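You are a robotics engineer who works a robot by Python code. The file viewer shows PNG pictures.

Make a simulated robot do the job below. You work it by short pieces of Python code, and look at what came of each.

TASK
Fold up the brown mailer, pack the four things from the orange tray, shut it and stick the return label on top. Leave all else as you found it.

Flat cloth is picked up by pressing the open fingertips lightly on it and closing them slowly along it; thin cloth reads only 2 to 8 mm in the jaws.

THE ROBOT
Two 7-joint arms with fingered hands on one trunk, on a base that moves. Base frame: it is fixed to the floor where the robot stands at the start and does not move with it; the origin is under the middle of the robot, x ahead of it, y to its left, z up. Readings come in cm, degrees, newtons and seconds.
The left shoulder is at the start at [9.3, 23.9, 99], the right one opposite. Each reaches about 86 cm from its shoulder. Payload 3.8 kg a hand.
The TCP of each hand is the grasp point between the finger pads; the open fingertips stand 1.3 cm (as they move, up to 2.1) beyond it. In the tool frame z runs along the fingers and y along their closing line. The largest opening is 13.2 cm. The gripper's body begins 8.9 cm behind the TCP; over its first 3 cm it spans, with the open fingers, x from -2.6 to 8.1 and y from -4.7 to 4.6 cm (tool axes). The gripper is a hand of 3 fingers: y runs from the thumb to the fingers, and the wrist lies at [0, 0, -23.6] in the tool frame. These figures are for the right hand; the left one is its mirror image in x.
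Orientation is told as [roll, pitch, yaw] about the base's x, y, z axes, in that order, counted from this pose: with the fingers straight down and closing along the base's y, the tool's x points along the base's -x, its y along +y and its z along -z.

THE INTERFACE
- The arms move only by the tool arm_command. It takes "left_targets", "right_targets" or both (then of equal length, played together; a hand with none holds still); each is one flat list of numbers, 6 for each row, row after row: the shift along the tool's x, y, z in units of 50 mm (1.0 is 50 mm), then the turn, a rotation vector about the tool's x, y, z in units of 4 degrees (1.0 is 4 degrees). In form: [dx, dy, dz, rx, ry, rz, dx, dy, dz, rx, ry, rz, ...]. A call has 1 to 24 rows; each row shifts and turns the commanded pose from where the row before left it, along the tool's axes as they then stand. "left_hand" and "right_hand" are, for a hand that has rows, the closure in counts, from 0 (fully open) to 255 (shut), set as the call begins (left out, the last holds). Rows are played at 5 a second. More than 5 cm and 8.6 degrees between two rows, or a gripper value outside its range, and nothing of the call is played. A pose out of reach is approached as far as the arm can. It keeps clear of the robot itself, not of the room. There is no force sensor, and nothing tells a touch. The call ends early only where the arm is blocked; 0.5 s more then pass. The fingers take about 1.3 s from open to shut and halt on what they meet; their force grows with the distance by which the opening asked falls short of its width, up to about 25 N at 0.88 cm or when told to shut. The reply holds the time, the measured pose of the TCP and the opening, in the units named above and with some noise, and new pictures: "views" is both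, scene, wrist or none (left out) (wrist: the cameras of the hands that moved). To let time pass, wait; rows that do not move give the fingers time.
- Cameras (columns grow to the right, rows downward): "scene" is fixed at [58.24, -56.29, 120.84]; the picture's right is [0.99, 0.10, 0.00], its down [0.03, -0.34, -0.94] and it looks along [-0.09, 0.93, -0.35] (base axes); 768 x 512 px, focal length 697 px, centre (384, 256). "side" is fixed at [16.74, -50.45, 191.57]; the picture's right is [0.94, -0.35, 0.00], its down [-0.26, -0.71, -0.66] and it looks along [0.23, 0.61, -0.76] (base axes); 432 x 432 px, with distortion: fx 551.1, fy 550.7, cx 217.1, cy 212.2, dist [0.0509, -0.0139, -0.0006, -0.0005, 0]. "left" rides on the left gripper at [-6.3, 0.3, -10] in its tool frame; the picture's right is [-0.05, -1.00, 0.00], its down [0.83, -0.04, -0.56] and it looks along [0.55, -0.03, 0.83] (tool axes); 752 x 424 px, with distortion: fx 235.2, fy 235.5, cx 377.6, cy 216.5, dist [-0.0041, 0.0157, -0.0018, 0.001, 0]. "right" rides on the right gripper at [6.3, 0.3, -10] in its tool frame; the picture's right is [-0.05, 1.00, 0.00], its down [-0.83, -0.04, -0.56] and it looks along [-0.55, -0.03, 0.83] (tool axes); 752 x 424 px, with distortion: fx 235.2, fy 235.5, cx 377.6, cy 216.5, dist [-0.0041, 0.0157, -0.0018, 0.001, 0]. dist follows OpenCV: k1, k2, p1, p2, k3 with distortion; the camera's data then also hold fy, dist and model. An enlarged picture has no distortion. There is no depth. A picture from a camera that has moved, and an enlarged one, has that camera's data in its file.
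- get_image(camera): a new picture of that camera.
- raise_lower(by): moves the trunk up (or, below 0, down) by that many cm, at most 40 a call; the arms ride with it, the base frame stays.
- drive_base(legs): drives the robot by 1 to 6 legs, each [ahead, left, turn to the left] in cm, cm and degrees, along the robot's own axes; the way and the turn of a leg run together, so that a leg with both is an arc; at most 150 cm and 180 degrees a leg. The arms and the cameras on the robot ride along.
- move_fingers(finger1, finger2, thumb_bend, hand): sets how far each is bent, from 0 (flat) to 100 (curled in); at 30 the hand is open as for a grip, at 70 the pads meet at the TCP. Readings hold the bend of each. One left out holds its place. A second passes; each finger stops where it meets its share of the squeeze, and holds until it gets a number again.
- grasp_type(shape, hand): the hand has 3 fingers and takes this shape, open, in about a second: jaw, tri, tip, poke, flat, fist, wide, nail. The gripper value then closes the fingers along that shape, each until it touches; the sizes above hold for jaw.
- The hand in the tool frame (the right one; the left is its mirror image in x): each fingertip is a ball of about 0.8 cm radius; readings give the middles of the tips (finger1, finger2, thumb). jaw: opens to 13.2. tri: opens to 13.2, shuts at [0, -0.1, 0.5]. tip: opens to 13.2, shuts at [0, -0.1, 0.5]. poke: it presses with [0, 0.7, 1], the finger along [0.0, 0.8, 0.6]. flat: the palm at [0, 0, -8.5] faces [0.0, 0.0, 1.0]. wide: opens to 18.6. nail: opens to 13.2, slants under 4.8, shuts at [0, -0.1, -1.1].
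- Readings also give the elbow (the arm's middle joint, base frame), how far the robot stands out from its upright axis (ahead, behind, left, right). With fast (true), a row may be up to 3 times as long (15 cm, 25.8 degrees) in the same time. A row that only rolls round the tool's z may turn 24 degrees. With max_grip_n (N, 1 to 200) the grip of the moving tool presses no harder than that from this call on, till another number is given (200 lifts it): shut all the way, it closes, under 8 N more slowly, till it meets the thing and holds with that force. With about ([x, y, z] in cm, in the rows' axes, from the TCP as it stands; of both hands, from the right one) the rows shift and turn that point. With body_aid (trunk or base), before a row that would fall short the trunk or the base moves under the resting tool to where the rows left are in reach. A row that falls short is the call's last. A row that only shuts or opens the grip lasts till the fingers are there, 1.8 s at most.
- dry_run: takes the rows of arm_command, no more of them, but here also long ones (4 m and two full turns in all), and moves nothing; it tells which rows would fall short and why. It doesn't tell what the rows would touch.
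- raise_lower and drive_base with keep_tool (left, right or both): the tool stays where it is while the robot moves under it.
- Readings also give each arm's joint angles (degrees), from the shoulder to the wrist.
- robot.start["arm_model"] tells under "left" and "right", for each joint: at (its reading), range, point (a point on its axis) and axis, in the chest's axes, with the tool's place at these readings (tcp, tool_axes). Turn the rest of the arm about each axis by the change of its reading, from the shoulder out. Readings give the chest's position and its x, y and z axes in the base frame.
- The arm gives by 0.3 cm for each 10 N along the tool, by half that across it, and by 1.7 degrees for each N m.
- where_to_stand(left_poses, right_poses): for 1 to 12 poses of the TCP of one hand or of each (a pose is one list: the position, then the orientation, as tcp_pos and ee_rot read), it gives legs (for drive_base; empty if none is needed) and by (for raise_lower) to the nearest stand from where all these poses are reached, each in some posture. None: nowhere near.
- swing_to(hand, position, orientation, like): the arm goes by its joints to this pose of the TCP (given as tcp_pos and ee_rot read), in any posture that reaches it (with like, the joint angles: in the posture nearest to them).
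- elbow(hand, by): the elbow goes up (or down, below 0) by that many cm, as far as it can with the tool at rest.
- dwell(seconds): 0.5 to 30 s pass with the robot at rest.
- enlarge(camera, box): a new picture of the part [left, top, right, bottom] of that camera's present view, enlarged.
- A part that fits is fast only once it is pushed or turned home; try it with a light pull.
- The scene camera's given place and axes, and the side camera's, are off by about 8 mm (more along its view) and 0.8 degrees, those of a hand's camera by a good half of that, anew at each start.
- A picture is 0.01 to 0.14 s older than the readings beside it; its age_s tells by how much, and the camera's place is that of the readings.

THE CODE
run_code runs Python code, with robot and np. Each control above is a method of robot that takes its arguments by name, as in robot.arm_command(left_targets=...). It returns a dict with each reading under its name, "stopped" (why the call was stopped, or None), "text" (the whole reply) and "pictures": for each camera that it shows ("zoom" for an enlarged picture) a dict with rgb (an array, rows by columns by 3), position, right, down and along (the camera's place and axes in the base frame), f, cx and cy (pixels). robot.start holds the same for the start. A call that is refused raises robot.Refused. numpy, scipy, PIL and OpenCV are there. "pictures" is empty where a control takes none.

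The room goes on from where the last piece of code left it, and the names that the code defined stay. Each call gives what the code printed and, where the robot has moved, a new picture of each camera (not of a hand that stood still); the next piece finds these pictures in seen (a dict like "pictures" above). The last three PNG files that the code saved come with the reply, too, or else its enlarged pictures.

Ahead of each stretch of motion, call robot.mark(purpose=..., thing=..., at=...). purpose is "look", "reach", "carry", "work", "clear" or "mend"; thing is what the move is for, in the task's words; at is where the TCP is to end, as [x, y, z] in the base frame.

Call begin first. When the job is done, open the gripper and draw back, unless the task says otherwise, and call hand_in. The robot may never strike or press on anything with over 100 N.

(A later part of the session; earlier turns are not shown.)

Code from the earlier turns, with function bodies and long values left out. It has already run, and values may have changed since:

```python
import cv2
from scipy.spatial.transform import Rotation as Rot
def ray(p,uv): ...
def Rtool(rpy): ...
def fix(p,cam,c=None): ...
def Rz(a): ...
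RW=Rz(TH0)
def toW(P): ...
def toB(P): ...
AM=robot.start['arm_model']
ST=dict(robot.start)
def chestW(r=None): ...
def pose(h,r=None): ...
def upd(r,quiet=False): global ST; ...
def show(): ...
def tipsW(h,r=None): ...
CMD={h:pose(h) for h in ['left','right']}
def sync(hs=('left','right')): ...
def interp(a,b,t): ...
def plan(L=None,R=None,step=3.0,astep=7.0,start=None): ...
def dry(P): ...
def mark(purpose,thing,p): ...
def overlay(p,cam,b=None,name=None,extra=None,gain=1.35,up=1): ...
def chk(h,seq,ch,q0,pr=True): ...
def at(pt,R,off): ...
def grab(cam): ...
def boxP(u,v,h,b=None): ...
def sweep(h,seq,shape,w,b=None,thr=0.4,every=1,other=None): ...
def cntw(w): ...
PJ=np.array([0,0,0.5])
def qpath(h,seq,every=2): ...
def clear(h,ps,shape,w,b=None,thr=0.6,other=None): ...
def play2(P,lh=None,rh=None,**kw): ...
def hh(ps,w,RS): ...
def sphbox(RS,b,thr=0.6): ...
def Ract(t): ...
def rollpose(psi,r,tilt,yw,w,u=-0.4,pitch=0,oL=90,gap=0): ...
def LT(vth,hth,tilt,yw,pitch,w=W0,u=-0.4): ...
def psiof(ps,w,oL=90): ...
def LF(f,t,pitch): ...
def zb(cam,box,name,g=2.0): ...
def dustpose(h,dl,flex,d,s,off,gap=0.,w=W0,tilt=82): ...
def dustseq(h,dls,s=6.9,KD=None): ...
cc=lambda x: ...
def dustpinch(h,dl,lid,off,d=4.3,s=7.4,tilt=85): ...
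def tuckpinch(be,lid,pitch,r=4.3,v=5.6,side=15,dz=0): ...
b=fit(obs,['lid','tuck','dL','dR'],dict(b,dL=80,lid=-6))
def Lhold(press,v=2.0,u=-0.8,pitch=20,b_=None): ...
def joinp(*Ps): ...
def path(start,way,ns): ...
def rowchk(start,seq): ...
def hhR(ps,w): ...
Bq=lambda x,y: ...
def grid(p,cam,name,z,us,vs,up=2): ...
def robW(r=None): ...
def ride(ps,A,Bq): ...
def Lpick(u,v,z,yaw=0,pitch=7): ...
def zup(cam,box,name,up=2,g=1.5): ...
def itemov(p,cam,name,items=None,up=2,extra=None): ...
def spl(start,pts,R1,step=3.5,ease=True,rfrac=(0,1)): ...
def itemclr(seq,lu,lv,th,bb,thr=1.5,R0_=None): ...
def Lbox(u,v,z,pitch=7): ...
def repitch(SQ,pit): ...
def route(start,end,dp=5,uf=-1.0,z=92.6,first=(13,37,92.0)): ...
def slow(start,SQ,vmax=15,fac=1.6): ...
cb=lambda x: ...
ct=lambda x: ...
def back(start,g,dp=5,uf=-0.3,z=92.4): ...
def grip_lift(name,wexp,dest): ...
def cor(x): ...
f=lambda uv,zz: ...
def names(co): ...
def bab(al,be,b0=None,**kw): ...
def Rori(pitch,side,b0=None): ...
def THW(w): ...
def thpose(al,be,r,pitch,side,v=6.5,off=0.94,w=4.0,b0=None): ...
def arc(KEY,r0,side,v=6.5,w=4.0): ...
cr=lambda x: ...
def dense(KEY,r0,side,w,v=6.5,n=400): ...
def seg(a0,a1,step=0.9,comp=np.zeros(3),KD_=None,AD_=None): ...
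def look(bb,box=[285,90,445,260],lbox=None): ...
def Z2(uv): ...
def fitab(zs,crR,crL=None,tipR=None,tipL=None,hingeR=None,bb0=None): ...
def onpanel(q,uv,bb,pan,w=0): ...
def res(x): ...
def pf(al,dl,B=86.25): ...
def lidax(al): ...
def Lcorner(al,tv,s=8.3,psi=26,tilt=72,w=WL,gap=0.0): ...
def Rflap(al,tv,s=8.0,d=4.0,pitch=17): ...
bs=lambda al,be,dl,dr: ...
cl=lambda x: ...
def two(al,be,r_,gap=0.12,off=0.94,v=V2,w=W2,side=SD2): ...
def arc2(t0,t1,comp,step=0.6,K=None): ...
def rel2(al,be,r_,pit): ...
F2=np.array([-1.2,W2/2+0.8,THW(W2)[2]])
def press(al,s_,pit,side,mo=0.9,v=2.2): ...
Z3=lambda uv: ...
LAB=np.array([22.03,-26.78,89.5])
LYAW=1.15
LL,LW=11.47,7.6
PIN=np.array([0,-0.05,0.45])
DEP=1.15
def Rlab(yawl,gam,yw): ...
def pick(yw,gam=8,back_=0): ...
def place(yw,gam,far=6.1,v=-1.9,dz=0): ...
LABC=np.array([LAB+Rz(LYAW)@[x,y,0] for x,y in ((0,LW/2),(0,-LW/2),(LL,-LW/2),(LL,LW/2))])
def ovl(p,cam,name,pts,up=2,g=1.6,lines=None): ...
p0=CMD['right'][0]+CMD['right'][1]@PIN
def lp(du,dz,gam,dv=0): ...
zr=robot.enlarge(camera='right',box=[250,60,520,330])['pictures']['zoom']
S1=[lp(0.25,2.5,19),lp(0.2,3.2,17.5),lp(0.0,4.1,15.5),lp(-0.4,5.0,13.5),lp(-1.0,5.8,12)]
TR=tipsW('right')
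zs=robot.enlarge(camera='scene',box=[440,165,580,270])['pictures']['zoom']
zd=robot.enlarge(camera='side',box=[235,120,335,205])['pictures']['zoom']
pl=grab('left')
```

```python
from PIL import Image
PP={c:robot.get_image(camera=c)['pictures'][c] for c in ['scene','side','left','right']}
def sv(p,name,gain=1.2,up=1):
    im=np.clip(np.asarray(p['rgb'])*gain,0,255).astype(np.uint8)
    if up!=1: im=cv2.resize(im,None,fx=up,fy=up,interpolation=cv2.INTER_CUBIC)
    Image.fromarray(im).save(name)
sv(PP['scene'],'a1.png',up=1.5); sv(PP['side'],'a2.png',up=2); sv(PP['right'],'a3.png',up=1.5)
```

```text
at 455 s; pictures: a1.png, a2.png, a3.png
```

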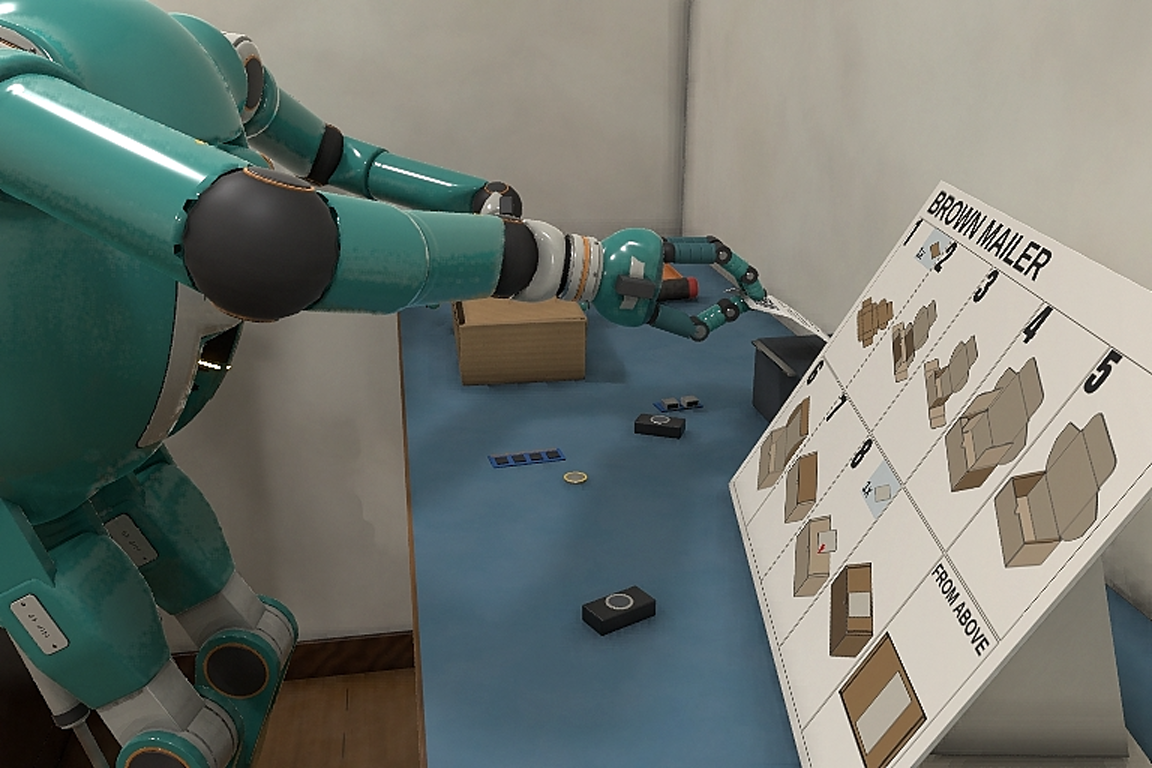

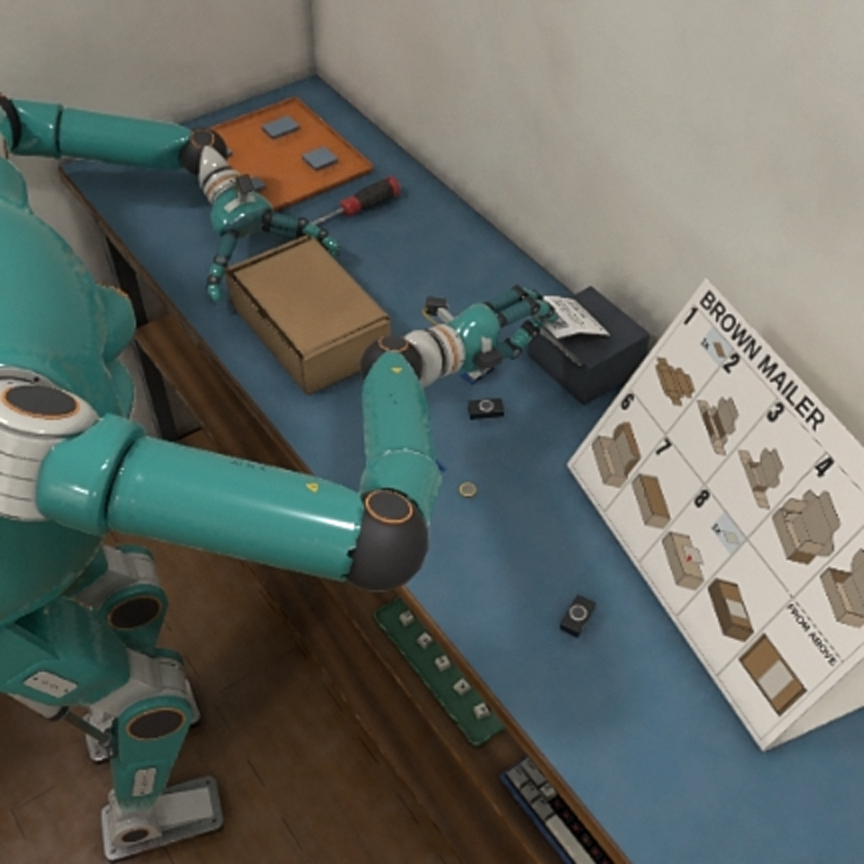

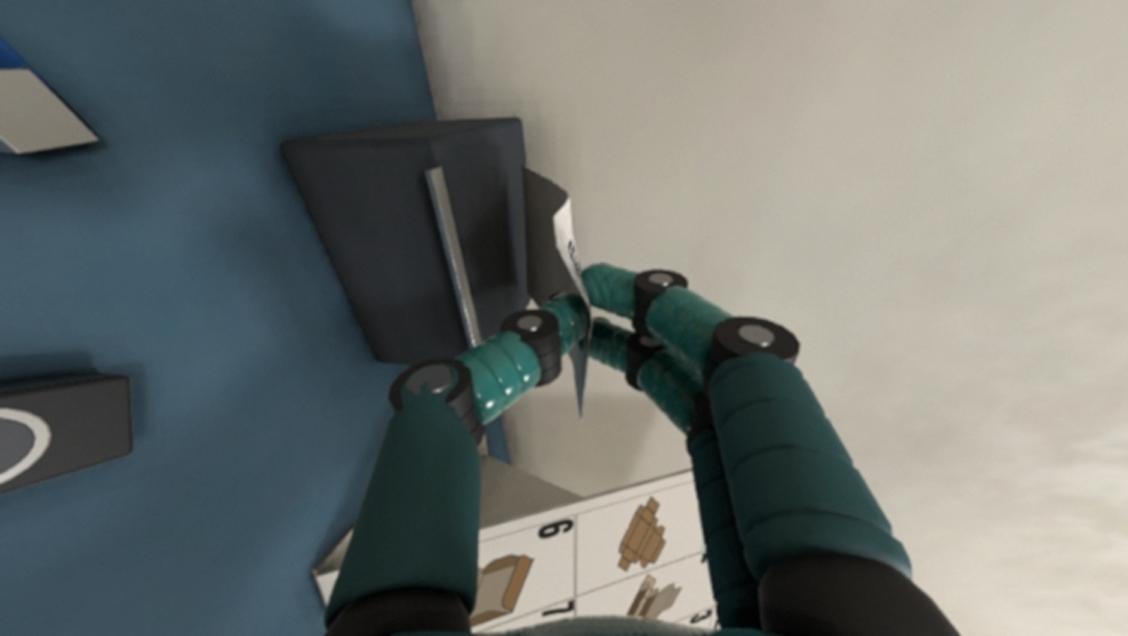

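```python
z1=zup('side',[245,125,325,205],'a1.png',up=2,g=1.2)
z2=zup('scene',[460,160,580,260],'a2.png',up=1.5,g=1.2)
z3=zup('side',[335,280,415,370],'a3.png',up=2,g=1.2)
print(z1['rgb'].shape,z2['rgb'].shape)
```

```text
(432, 432, 3) (512, 768, 3)
at 455 s; pictures: a1.png, a2.png, a3.png
```

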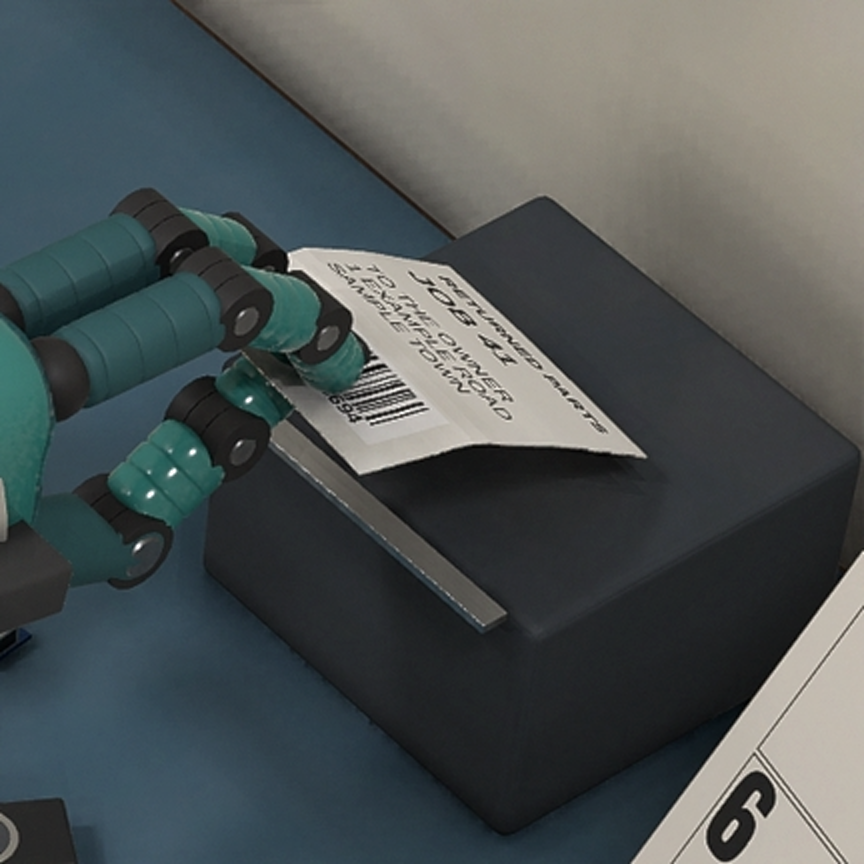

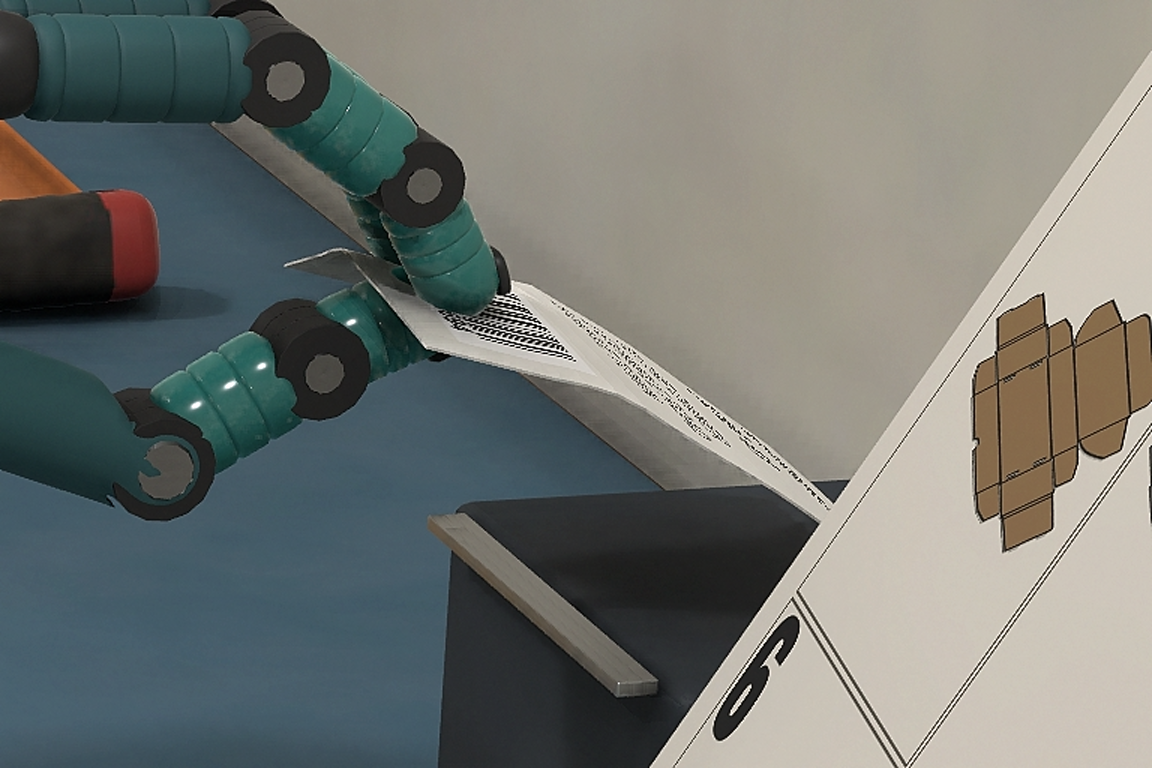

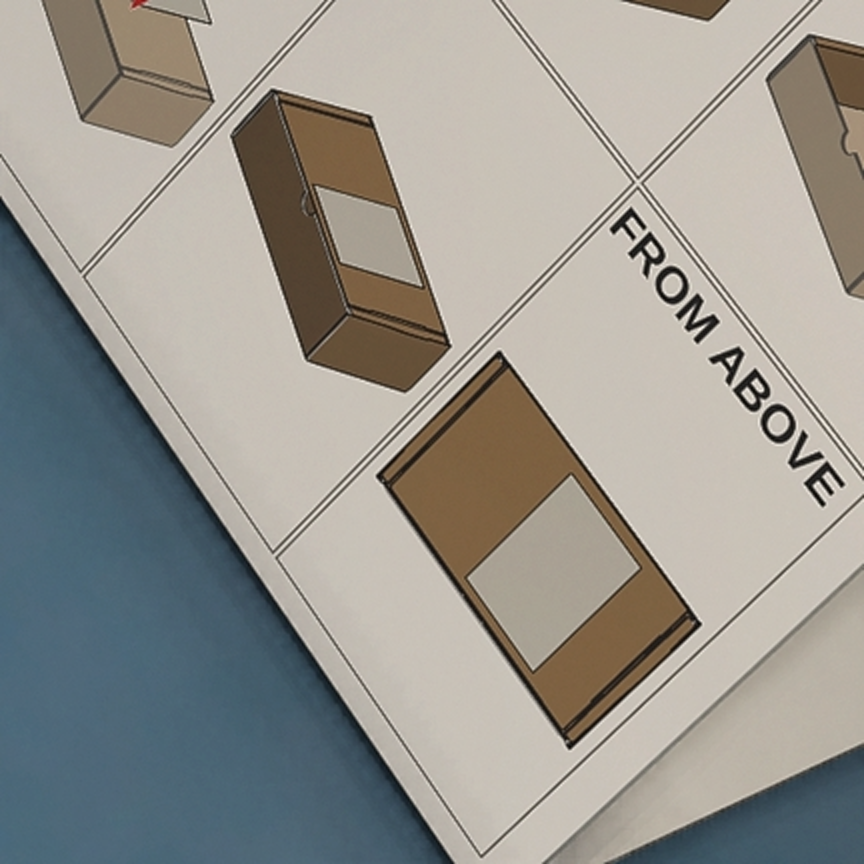

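```python
print(ST['text'])
print(AM['left']['range'],AM['right']['range'])
cp,cR=chestW(); print(cp,cR)
ru,rv,ry=robW()
def chs(u,v,yaw,dz=0):
    Rr=Rz(yaw-ry); return np.array([u,v,dz])+Rr@(cp-np.array([ru,rv,0])),Rr@cR
Rpl=at(boxP(-4.0,-1.9,6.7+2.0),Rlab(b['yaw'],22,0),PIN)
Rbk=(Rpl[0]+[-5,0,0.5],Rpl[1])
for st in [(-54,-3.9,-14.5),(-54,0,-14.5),(-54,4,-14.5),(-52,6,-14.5),(-54,2,-5)]:
    ch=chs(*st); print(st)
    chk('right',[Rpl,Rbk],ch,ST['right_joint angles'])
    chk('left',[Lbox(5,-1.9,90,0),Lbox(-4,-1.9,90,0),Lbox(5,-1.9,90,12)],ch,[40,40,-40,80,60,0,0])
```

```text
t: 454.7
left_tcp_pos: [38.75, 70.94, 85.39]
left_ee_rot: [0.1, -70.1, -77.3]
left_width: 17.13
left_shape: wide
left_bend: [11.0, 11.0, 0.0]
left_fingertips: [[-1.23, 9.41, -0.83], [1.26, 9.46, -0.81], [-0.03, -9.59, -1.02]]
left_joint angles: [10.3, 67.9, -7.9, 105.1, 135.7, -56.1, 1.7]
left_elbow: [5.77, 100.19, 99.92]
right_tcp_pos: [65.83, 40.64, 95.53]
right_ee_rot: [78.2, 0.2, -74.0]
right_width: 0.0
right_shape: wide
right_bend: [70.0, 71.0, 70.0]
right_fingertips: [[1.22, 0.68, 0.54], [-1.21, 0.64, 0.41], [0.04, -0.54, 0.2]]
right_joint angles: [83.6, 51.1, -77.4, 106.1, -8.5, -57.2, 96.6]
right_elbow: [33.04, 6.92, 107.21]
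left joints allow a turn about the tool's z of: [190.0, -190.0]
right joints allow a turn about the tool's z of: [190.0, -330.0]
trunk travel left (down, up): [-43.3, 4.9]
robot x, y, heading: [-0.91, 46.31, 0.4]
stands out: [68.8, 28.0, 61.1, 45.9]
chest position: [1.14, 46.37, 113.67]
chest axes: [[0.9477, 0.0046, -0.3192], [-0.0049, 1.0, -0.0001], [0.3192, 0.0016, 0.9477]]
[[-66.0, 170.0], [-23.0, 147.0], [-147.0, 147.0], [2.0, 144.0], [-164.0, 164.0], [-115.0, 115.0], [-172.0, 172.0]] [[-66.0, 170.0], [-23.0, 147.0], [-147.0, 147.0], [2.0, 144.0], [-164.0, 164.0], [-115.0, 115.0], [-172.0, 172.0]]
[-39.12  -4.36 113.67] [[ 0.92  0.25  0.31]
 [-0.24  0.97 -0.08]
 [-0.32 -0.    0.95]]
(-54, -3.9, -14.5)
   r [ 87.  10. -80. 101.  -2. -95.  92.] 0.0 [-24. -30. 101.] [-23.   0. 100.]
   r [  86.    9.  -82.  109.   -3. -104.   93.] 0.0 [-24. -29. 100.] [-28.   0. 100.]
   l [ 91.  48. -57.  74.  81. -97. -34.] 0.0 [-10.  23. 111.] [  8.  -1. 114.]
   l [ 85.  55. -55. 100.  83. -98. -16.] 0.0 [-11.  27. 110.] [ -1.  -0. 114.]
   l [ 88.  53. -58.  89.  72. -91. -24.] 0.0 [-11.  26. 111.] [  3.  -1. 114.]
(-54, 0, -14.5)
   r [ 86.  17. -80. 107.  -2. -94.  92.] 0.0 [-24. -30. 101.] [-23.   0. 100.]
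   r [  85.   16.  -82.  116.   -4. -103.   93.] 0.0 [-25. -29. 100.] [-28.   0. 100.]
   l [ 93.  42. -58.  69.  80. -97. -33.] 0.0 [-10.  23. 111.] [  8.  -1. 114.]
   l [ 88.  49. -56.  95.  82. -99. -15.] 0.0 [-10.  28. 110.] [ -1.  -0. 114.]
   l [ 91.  47. -59.  85.  71. -92. -23.] 0.0 [-10.  26. 111.] [  3.  -1. 114.]
(-54, 4, -14.5)
   r [ 85.  24. -80. 112.  -2. -93.  92.] 0.0 [-25. -30. 102.] [-23.   0. 100.]
   r [  83.   23.  -82.  121.   -4. -102.   93.] 0.0 [-26. -30. 101.] [-28.   0. 100.]
   l [ 96.  36. -58.  62.  78. -97. -33.] 0.0 [-10.  23. 111.] [  8.  -1. 114.]
   l [  90.   42.  -56.   89.   80. -100.  -14.] 0.0 [-10.  28. 109.] [ -1.  -0. 114.]
   l [ 93.  41. -60.  79.  70. -92. -22.] 0.0 [-10.  26. 111.] [  3.  -1. 114.]
(-52, 6, -14.5)
   r [ 83.  27. -81. 118.  -3. -95.  93.] 0.0 [-24. -30. 102.] [-23.   0. 100.]
   r [  82.   27.  -83.  127.   -5. -104.   93.] 0.0 [-24. -29. 101.] [-28.   0. 100.]
   l [ 96.  35. -59.  66.  79. -97. -28.] 0.0 [ -8.  25. 111.] [  8.  -1. 114.]
   l [  91.   40.  -58.   91.   80. -100.   -9.] 0.0 [ -8.  28. 109.] [ -1.  -0. 114.]
   l [ 94.  39. -61.  81.  70. -93. -18.] 0.0 [ -8.  27. 111.] [  3.  -1. 114.]
(-54, 2, -5)
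   r [  82.   29.  -79.  117.   -3. -101.   95.] 0.0 [-21. -30. 101.] [-23.   0. 100.]
   r [  81.   27.  -81.  125.   -5. -110.   95.] 0.0 [-21. -29. 100.] [-28.   0. 100.]
   l [101.  22. -57.  47.  74. -97. -43.] 0.0 [-14.  20. 112.] [  8.  -1. 114.]
   l [  93.   31.  -56.   80.   76. -102.  -21.] 0.0 [-14.  26. 109.] [ -1.  -0. 114.]
   l [ 97.  29. -59.  68.  67. -92. -30.] 0.0 [-13.  24. 110.] [  3.  -1. 114.]
at 455 s; pictures: none, as the robot has not moved
```

```python
S0=robot.start['pictures']; print(S0.keys())
ovl(S0['scene'],'scene','a1.png',[[-72,11,0],[-72,11,40],[-72,11,80],[-72,40,80],[-54,-4,0],[-41,-4,0]],up=1.5,g=1.3)
ovl(S0['side'],'side','a2.png',[[-72,11,0],[-72,11,40],[-72,11,80],[-72,40,80],[-54,-4,0],[-41,-4,0]],up=2,g=1.3)
print(robot.start['text'][-700:])
```

```text
dict_keys(['scene', 'right', 'left', 'side'])
0.47], [1.14, 7.44, 0.51], [-0.01, -7.45, 0.44]]
left_joint angles: [64.6, 141.8, -16.0, 83.9, -45.9, 113.5, -89.9]
left_elbow: [6.16, 46.84, 121.98]
right_tcp_pos: [37.12, 2.26, 112.12]
right_ee_rot: [0.0, 0.0, -0.1]
right_width: 13.2
right_shape: jaw
right_bend: [30.0, 30.0, 30.0]
right_fingertips: [[1.2, 7.38, 0.5], [-1.2, 7.45, 0.49], [0.02, -7.43, 0.4]]
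right_joint angles: [156.6, 39.4, -61.9, 82.8, 126.0, -115.2, 1.8]
right_elbow: [35.33, -24.05, 121.48]
trunk travel left (down, up): [-30.0, 18.2]
robot x, y, heading: [-0.12, 0.27, 0.1]
stands out: [43.9, 28.9, 57.1, 30.9]
chest position: [5.58, -0.01, 100.08]
chest axes: [[0.8433, 0.0, -0.5375], [0.0, 1.0, 0.0], [0.5375, 0.0, 0.8433]]
at 455 s; pictures: a1.png, a2.png
```

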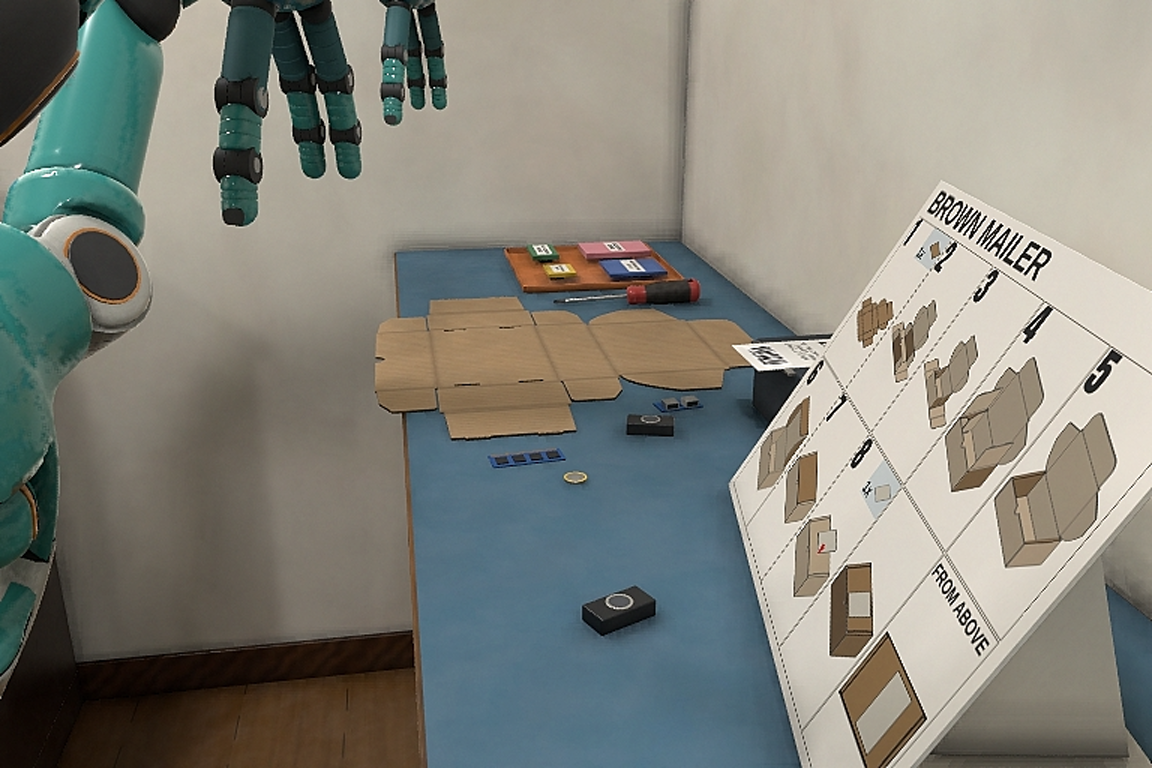

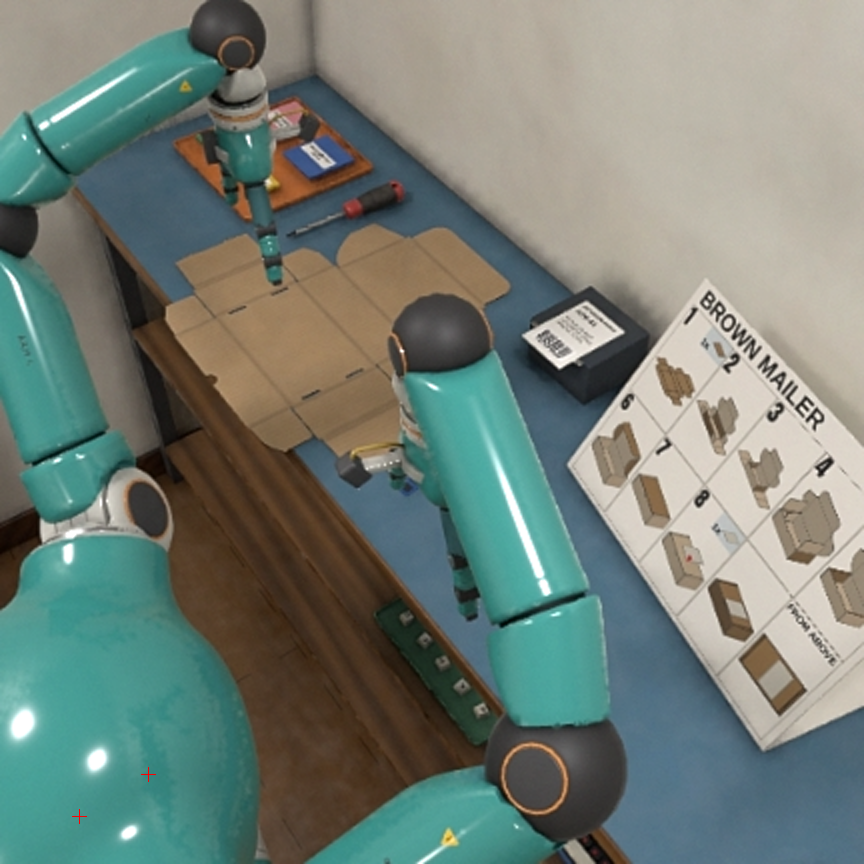

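```python
R00=Rtool([0,0,0])
def p6(ps): return [float(x) for x in np.r_[toB(ps[0]),Rot.from_matrix(RW@ps[1]@R00.T).as_euler('xyz',degrees=True)]]
print(p6(pose('right')),ST['right_ee_rot'])
for gam in (22,30):
    Rpl=at(boxP(-4.0,-1.9,6.7+2.0),Rlab(b['yaw'],gam,0),PIN); Rbk=(Rpl[0]+[-3.5,0,0.5],Rpl[1]); Rup=(Rpl[0]+[1,0,6],Rpl[1])
    r=robot.where_to_stand(right_poses=[p6(Rpl),p6(Rbk),p6(Rup)],left_poses=[p6(Lbox(5,-1.9,90,0))]); print(gam,r['text'][:400])
q=fix(PP['scene'],'scene')
for uv in [(245,215),(247,250),(243,320),(228,380),(200,425)]:
    o,v=ray(q,np.array(uv)/1.5); oW=toW(o); vW=RW.T@v; t=(-8-oW[1])/vW[1]; print(uv,oW+t*vW)
for st in [(-52,-14,-5),(-52,-12,0),(-50,-10,-5),(-54,-16,-14.5),(-52,-14,-14.5)]:
    ch=chs(*st); print(st,'corner in robot frame',Rz(st[2]).T@np.array([-72-st[0],11-st[1],0]))
    Rpl=at(boxP(-4.0,-1.9,6.7+2.0),Rlab(b['yaw'],24,0),PIN); Rbk=(Rpl[0]+[-3.5,0,0.5],Rpl[1])
    chk('right',[Rpl,Rbk],ch,ST['right_joint angles'])
    chk('left',[Lbox(5,-1.9,90,0),Lbox(-4,-1.9,90,0)],ch,[40,40,-40,80,60,0,0])
```

```text
[65.82999999999998, 40.64000000000001, 95.53, 78.2, 0.2000000000000003, -73.99999999999999] [78.2, 0.2, -74.0]
22 legs: [[-7.5, -7.5, 0.0]]
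by: 0.0
30 legs: [[0.0, -7.5, 0.0]]
by: 0.0
(245, 215) [-25.01  -8.   101.14]
(247, 250) [-25.19  -8.    97.55]
(243, 320) [-26.36  -8.    90.17]
(228, 380) [-28.58  -8.    83.64]
(200, 425) [-32.01  -8.    78.72]
(-52, -14, -5) corner in robot frame [-22.1   23.16   0.  ]
   r [  88.    1.  -77.   91.   -0. -103.   94.] 0.0 [-19. -29. 101.] [-23.   0. 101.]
   r [  87.   -0.  -79.   96.   -1. -110.   94.] 0.0 [-20. -29. 100.] [-26.   0. 101.]
   l [ 91.  49. -57.  76.  81. -97. -42.] 0.0 [-13.  20. 111.] [  8.  -1. 114.]
   l [ 85.  58. -55. 102.  84. -98. -26.] 0.0 [-16.  25. 110.] [ -1.  -0. 114.]
(-52, -12, 0) corner in robot frame [-20.  23.   0.]
   r [  86.    9.  -77.  100.   -0. -108.   95.] 0.0 [-17. -29. 100.] [-23.   0. 101.]
   r [  85.    7.  -78.  104.   -1. -114.   96.] 0.0 [-17. -28. 100.] [-26.   0. 101.]
   l [ 95.  38. -59.  67.  80. -97. -44.] 0.0 [-14.  19. 111.] [  8.  -1. 114.]
   l [ 89.  48. -57.  95.  82. -99. -27.] 0.0 [-16.  25. 110.] [ -1.  -0. 114.]
(-50, -10, -5) corner in robot frame [-23.75  19.     0.  ]
   r [  85.    7.  -79.  103.   -1. -108.   94.] 0.0 [-17. -29. 100.] [-23.   0. 101.]
   r [  85.    5.  -80.  107.   -2. -115.   95.] 0.0 [-17. -28. 100.] [-26.   0. 101.]
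   l [ 92.  46. -59.  80.  82. -97. -35.] 0.0 [-11.  22. 111.] [  8.  -1. 114.]
   l [ 87.  54. -57. 104.  84. -98. -19.] 0.0 [-12.  27. 110.] [ -1.  -0. 114.]
(-54, -16, -14.5) corner in robot frame [-24.19  21.63   0.  ]
   r [ 92. -12. -77.  75.   1. -91.  91.] 0.0 [-26. -30. 102.] [-23.   0. 101.]
   r [ 91. -11. -78.  82.   0. -98.  92.] 0.0 [-26. -30. 102.] [-26.   0. 101.]
   l [ 82.  64. -52.  83.  84. -96. -41.] 0.0 [-13.  20. 111.] [  8.  -1. 114.]
   l [ 75.  74. -49. 108.  88. -94. -27.] 0.0 [-16.  25. 112.] [ -1.  -0. 114.]
(-52, -14, -14.5) corner in robot frame [-25.62  19.2    0.  ]
   r [ 90.  -8. -78.  84.  -0. -96.  92.] 0.0 [-23. -30. 101.] [-23.   0. 101.]
   r [  89.   -8.  -80.   90.   -1. -103.   92.] 0.0 [-24. -30. 101.] [-26.   0. 101.]
   l [ 82.  64. -52.  89.  84. -96. -36.] 0.0 [-11.  22. 111.] [  8.  -1. 114.]
   l [ 76.  72. -50. 112.  88. -95. -21.] 0.0 [-14.  26. 112.] [ -1.  -0. 114.]
at 455 s; pictures: scene, side
```

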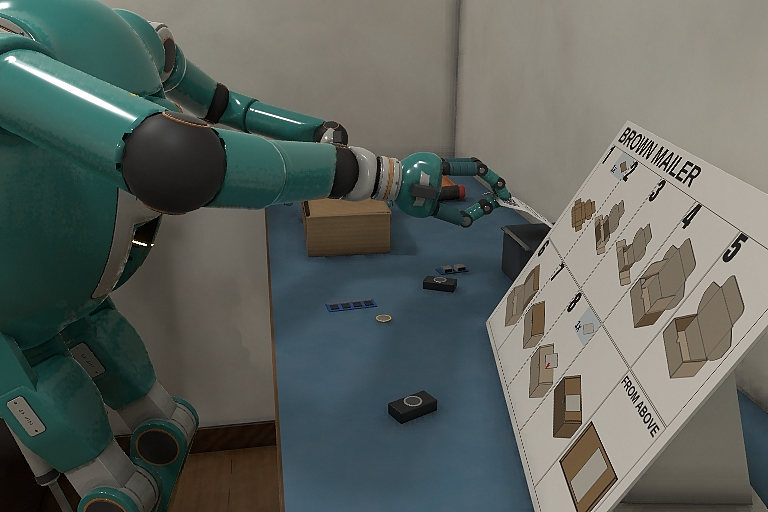

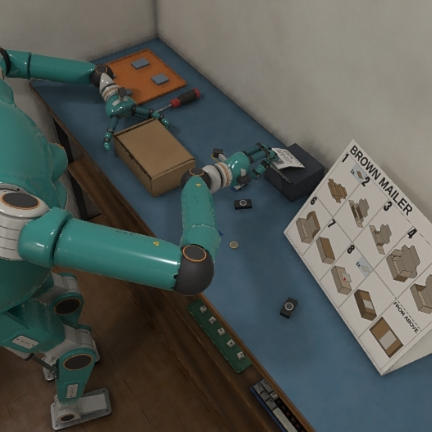

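```python
sync()
for leg in ([-7.5,-7.5],[-8,-11],[-9,-13]):
    D=Rz(ry)@np.array(leg+[0.]); st=(ru+D[0],rv+D[1]); print(leg,np.round(st,1),'corner',Rz(ry).T@np.array([-72-st[0],11-st[1],0]))
    Rpl=at(boxP(-4.0,-1.9,6.7+2.0),Rlab(b['yaw'],23,0),PIN); Rbk=(Rpl[0]+[-3.5,0,0.5],Rpl[1]); Rup=at(boxP(-2,-1.9,6.7+8),Rlab(b['yaw'],12,0),PIN)
    seq=[lp(-3,9.5,12),(Rup[0]-D+[6,-10,1],Rup[1]),(Rup[0]-D,Rup[1]),(Rpl[0]-D,Rpl[1]),(Rbk[0]-D,Rbk[1])]
    dry(plan(R=seq,step=4))
```

```text
[-7.5, -7.5] [-50.3  -9.3] corner [-26.13  14.18   0.  ]
every row is in reach
right fingertips at the last pose, as now bent (base frame): [[41.1, 67.9, 91.9], [41.6, 65.5, 91.8], [40.7, 66.6, 90.8]]
[-8, -11] [-51.6 -12.5] corner [-25.63  17.68   0.  ]
every row is in reach
right fingertips at the last pose, as now bent (base frame): [[41.6, 71.4, 91.8], [42.1, 69.0, 91.8], [41.2, 70.1, 90.8]]
[-9, -13] [-53.1 -14.2] corner [-24.63  19.68   0.  ]
every row is in reach
right fingertips at the last pose, as now bent (base frame): [[42.5, 73.4, 91.8], [43.1, 71.0, 91.8], [42.2, 72.1, 90.8]]
at 455 s; pictures: scene, side
```

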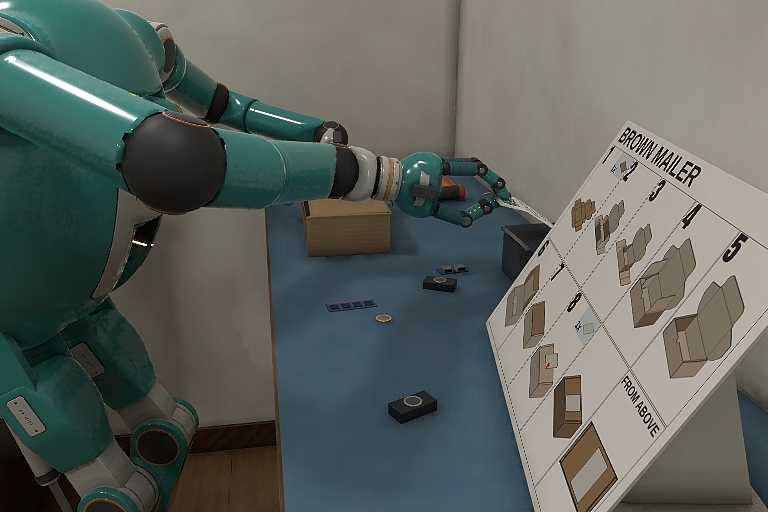

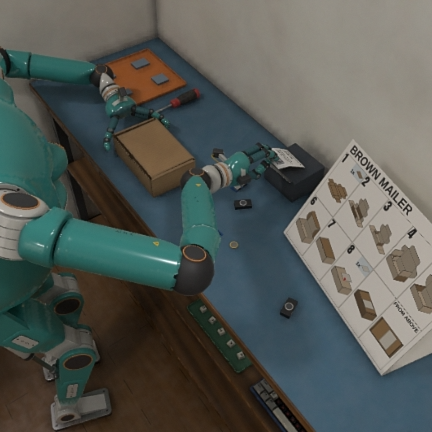

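```python
sync()
pL,RL=CMD['left']; pR,RR=CMD['right']
L1=(pL-5.0*RL[:,2]+[0,0,0.4],RL)
R1=(pR+[-0.6,0,3.2],Rlab(LYAW,9,0))
Pa=plan(L=[L1],R=[R1],step=1.8)
Lh=Lbox(4.2,9.5,100,0)
Rh=at([9.5,-7.0,99.0],Rlab(b['yaw'],10,0),PIN)
sL=spl(L1,[L1[0]+[0.8,1.2,5.0],Lh[0]+[-0.6,3.0,-2.2],Lh[0]],Lh[1],step=1.2,rfrac=(0.08,1))
n=len(sL)
sR=spl(R1,[R1[0]+[-4,4,0.8],Rh[0]],Rh[1],step=1.0)
def resamp(start,seq,n):
    s=[start]+seq; t=np.linspace(0,len(seq),n+1)[1:]
    return [interp(s[min(int(x),len(seq)-1)],s[min(int(x),len(seq)-1)+1],x-min(int(x),len(seq)-1)) for x in t]
n=20; sL=resamp(L1,sL,n); sR=resamp(R1,sR,n)
print(len(Pa['left']),rowchk(L1,sL),rowchk(R1,sR))
Pb={'left':sL,'right':sR}
sweep('left',Pa['left'],'wide',17.1,b,thr=0.6)
sweep('left',sL,'wide',[max(4.3,17.1-2.8*i) for i in range(n)],b,thr=1.0,other=[('right',*x,'wide',0) for x in sR])
dry({h:Pa[h]+Pb[h] for h in Pa})
qpath('left',Pa['left']+sL); qpath('right',Pa['right']+sR)
Rpl=at(boxP(-4.0,-1.9,6.7+2.0),Rlab(b['yaw'],23,0),PIN)
for u in (5,3.5,2): print(u,clear('left',Lbox(u,-1.9,89.9,0),'wide',4.3,b,thr=-1,other=('right',*Rpl,'wide',0)))
print(clear('right',Rpl,'wide',0,b,thr=1.5))
```

```text
3 (np.float64(0.8), np.float64(6.2)) (np.float64(1.2), np.float64(0.2))
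every row is in reach
left fingertips at the last pose, as now bent (base frame): [[43.5, 63.4, 101.4], [45.8, 63.9, 101.4], [40.3, 82.1, 101.7]]
right fingertips at the last pose, as now bent (base frame): [[48.6, 57.6, 99.5], [49.2, 55.3, 99.4], [48.5, 56.3, 98.4]]
left q min [   4.   69.  -30.  102.   95. -113.  -17.] max [ 76.  83.   2. 114. 141. -58.   1.] err 0.0 elbow z min 100.0 v ext 48.0
right q min [  84.   22.  -80.  107.  -11. -103.   90.] max [ 88.  53. -76. 123.  -8. -58.  96.] err 0.0 elbow z min 103.0 v ext 51.0
5 {}
3.5 {}
2 {}
{'F': ('th_m', -0.66), 'lid': ('th_d', -0.58), 'tuck': ('th_d', -0.58)}
at 455 s; pictures: scene, side
```

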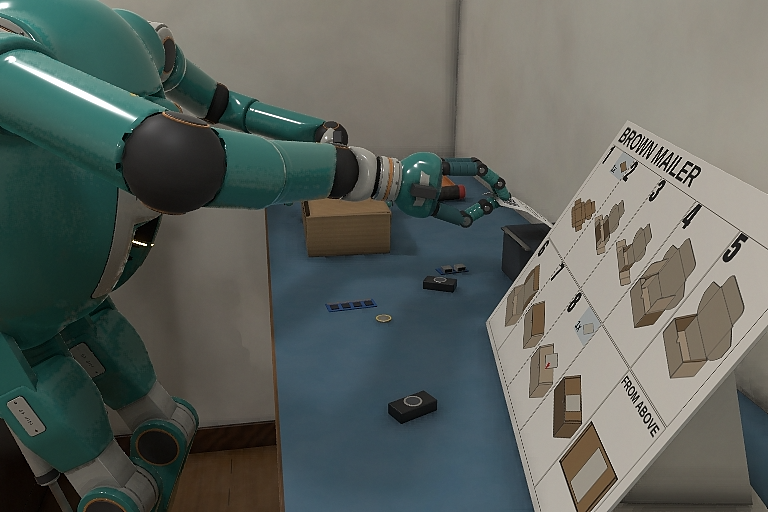

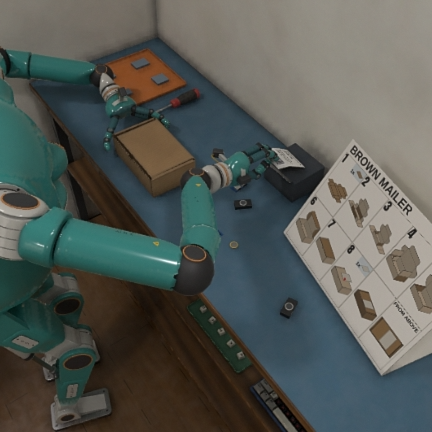

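```python
Lh=Lbox(4.6,9.5,99.5,8)
Rh=at([11,-8.0,99.0],Rlab(b['yaw'],10,0),PIN)
sL=spl(L1,[L1[0]+[0.8,1.2,5.0],Lh[0]+[-0.6,3.0,-2.2],Lh[0]],Lh[1],step=1.2,rfrac=(0.08,1))
sR=spl(R1,[R1[0]+[-4,4,0.8],Rh[0]],Rh[1],step=1.0)
n=18; sL=resamp(L1,sL,n); sR=resamp(R1,sR,n); print(rowchk(L1,sL),rowchk(R1,sR))
assert rowchk(L1,sL)[1]<8.4
mark('carry','return label',Rh[0])
play2(Pa)
r=play2({'left':sL,'right':sR},lh=cntw(4.3))
```

```text
(np.float64(0.9), np.float64(7.2)) (np.float64(1.3), np.float64(0.2))
left p [ 3.69 14.14 87.57] z [-0.03 -0.94 -0.34] y [ 1.   -0.04  0.  ] w 17.13 q [  5.  72.  -1. 102. 141. -62.  -2.] elb [-22.  48. 102.]
right p [ 21.39 -26.6   98.69] z [ 0.99  0.02 -0.16] y [0.16 0.01 0.99] w 0.0 q [ 84.  53. -76. 109.  -9. -59.  95.] elb [-19. -51. 108.]
 err left [-0.03 -0.27  0.08] 0.1
 err right [ 0.07 -0.06 -0.04] 0.4
left p [  7.81  10.48 100.19] z [ 0.14 -0.   -0.99] y [-0.03 -1.   -0.  ] w 4.46 q [  82.   79.  -40.  122.   93. -103.  -15.] elb [ -4.  38. 116.]
right p [10.58 -7.93 98.8 ] z [ 0.98 -0.04 -0.18] y [ 0.18 -0.    0.98] w 0.0 q [  89.   24.  -79.  119.  -10. -100.   90.] elb [-11. -37. 103.]
 err left [-0.15 -0.19  0.19] 0.3
 err right [ 0.02  0.05 -0.33] 0.5
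at 460 s; pictures: scene, right, left, side
```

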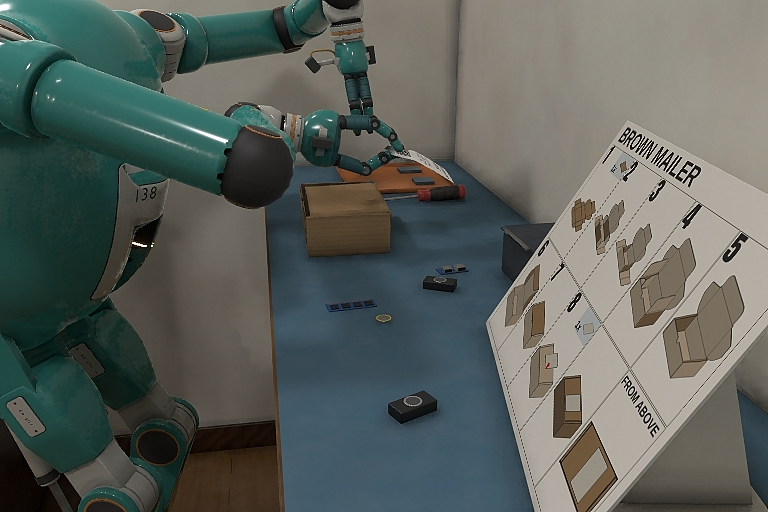

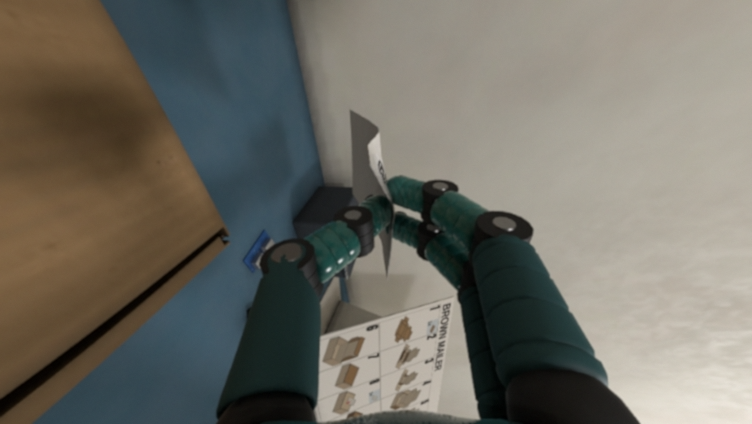

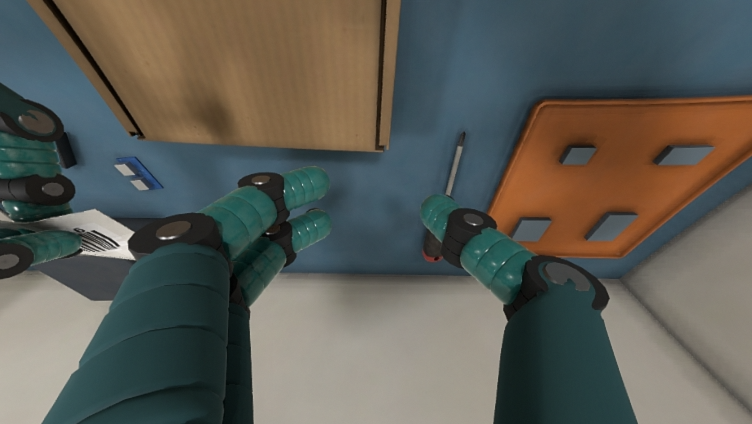

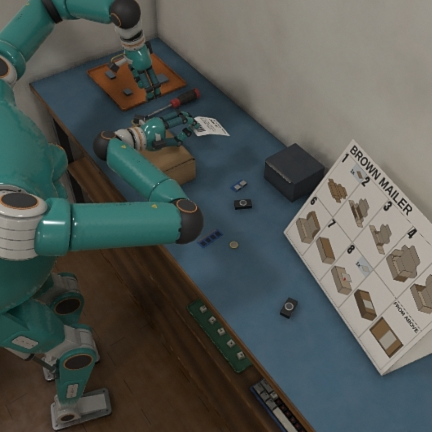

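```python
mark('carry','return label',pose('right')[0])
r=upd(robot.drive_base(legs=[[-8.5,-12,0]],keep_tool='both'),True)
print(r.get('stopped'),robW()); show(); sync()
PP={c:grab(c) for c in ['scene','side','left','right']}
overlay(PP['left'],'left',b,'a1.png',up=2,gain=1.2)
z1=zup('side',[110,95,240,195],'a2.png',up=2,g=1.3)
z2=zup('scene',[290,120,480,265],'a3.png',up=1.5,g=1.3)
```

```text
None (np.float64(-52.00402431388947), np.float64(-13.34647795607558), np.float64(-14.70664487192963))
left p [  7.99  10.62 100.35] z [ 0.14 -0.   -0.99] y [-0.03 -1.   -0.  ] w 4.46 q [ 78.  82. -40.  96.  88. -99. -44.] elb [-17.  30. 116.]
right p [10.67 -7.95 99.1 ] z [ 0.98 -0.04 -0.18] y [ 0.18 -0.    0.98] w 0.0 q [ 95.   6. -76.  81.  -6. -81.  90.] elb [-21. -36. 105.]
at 464 s; pictures: scene, side, a1.png, a2.png, a3.png
```

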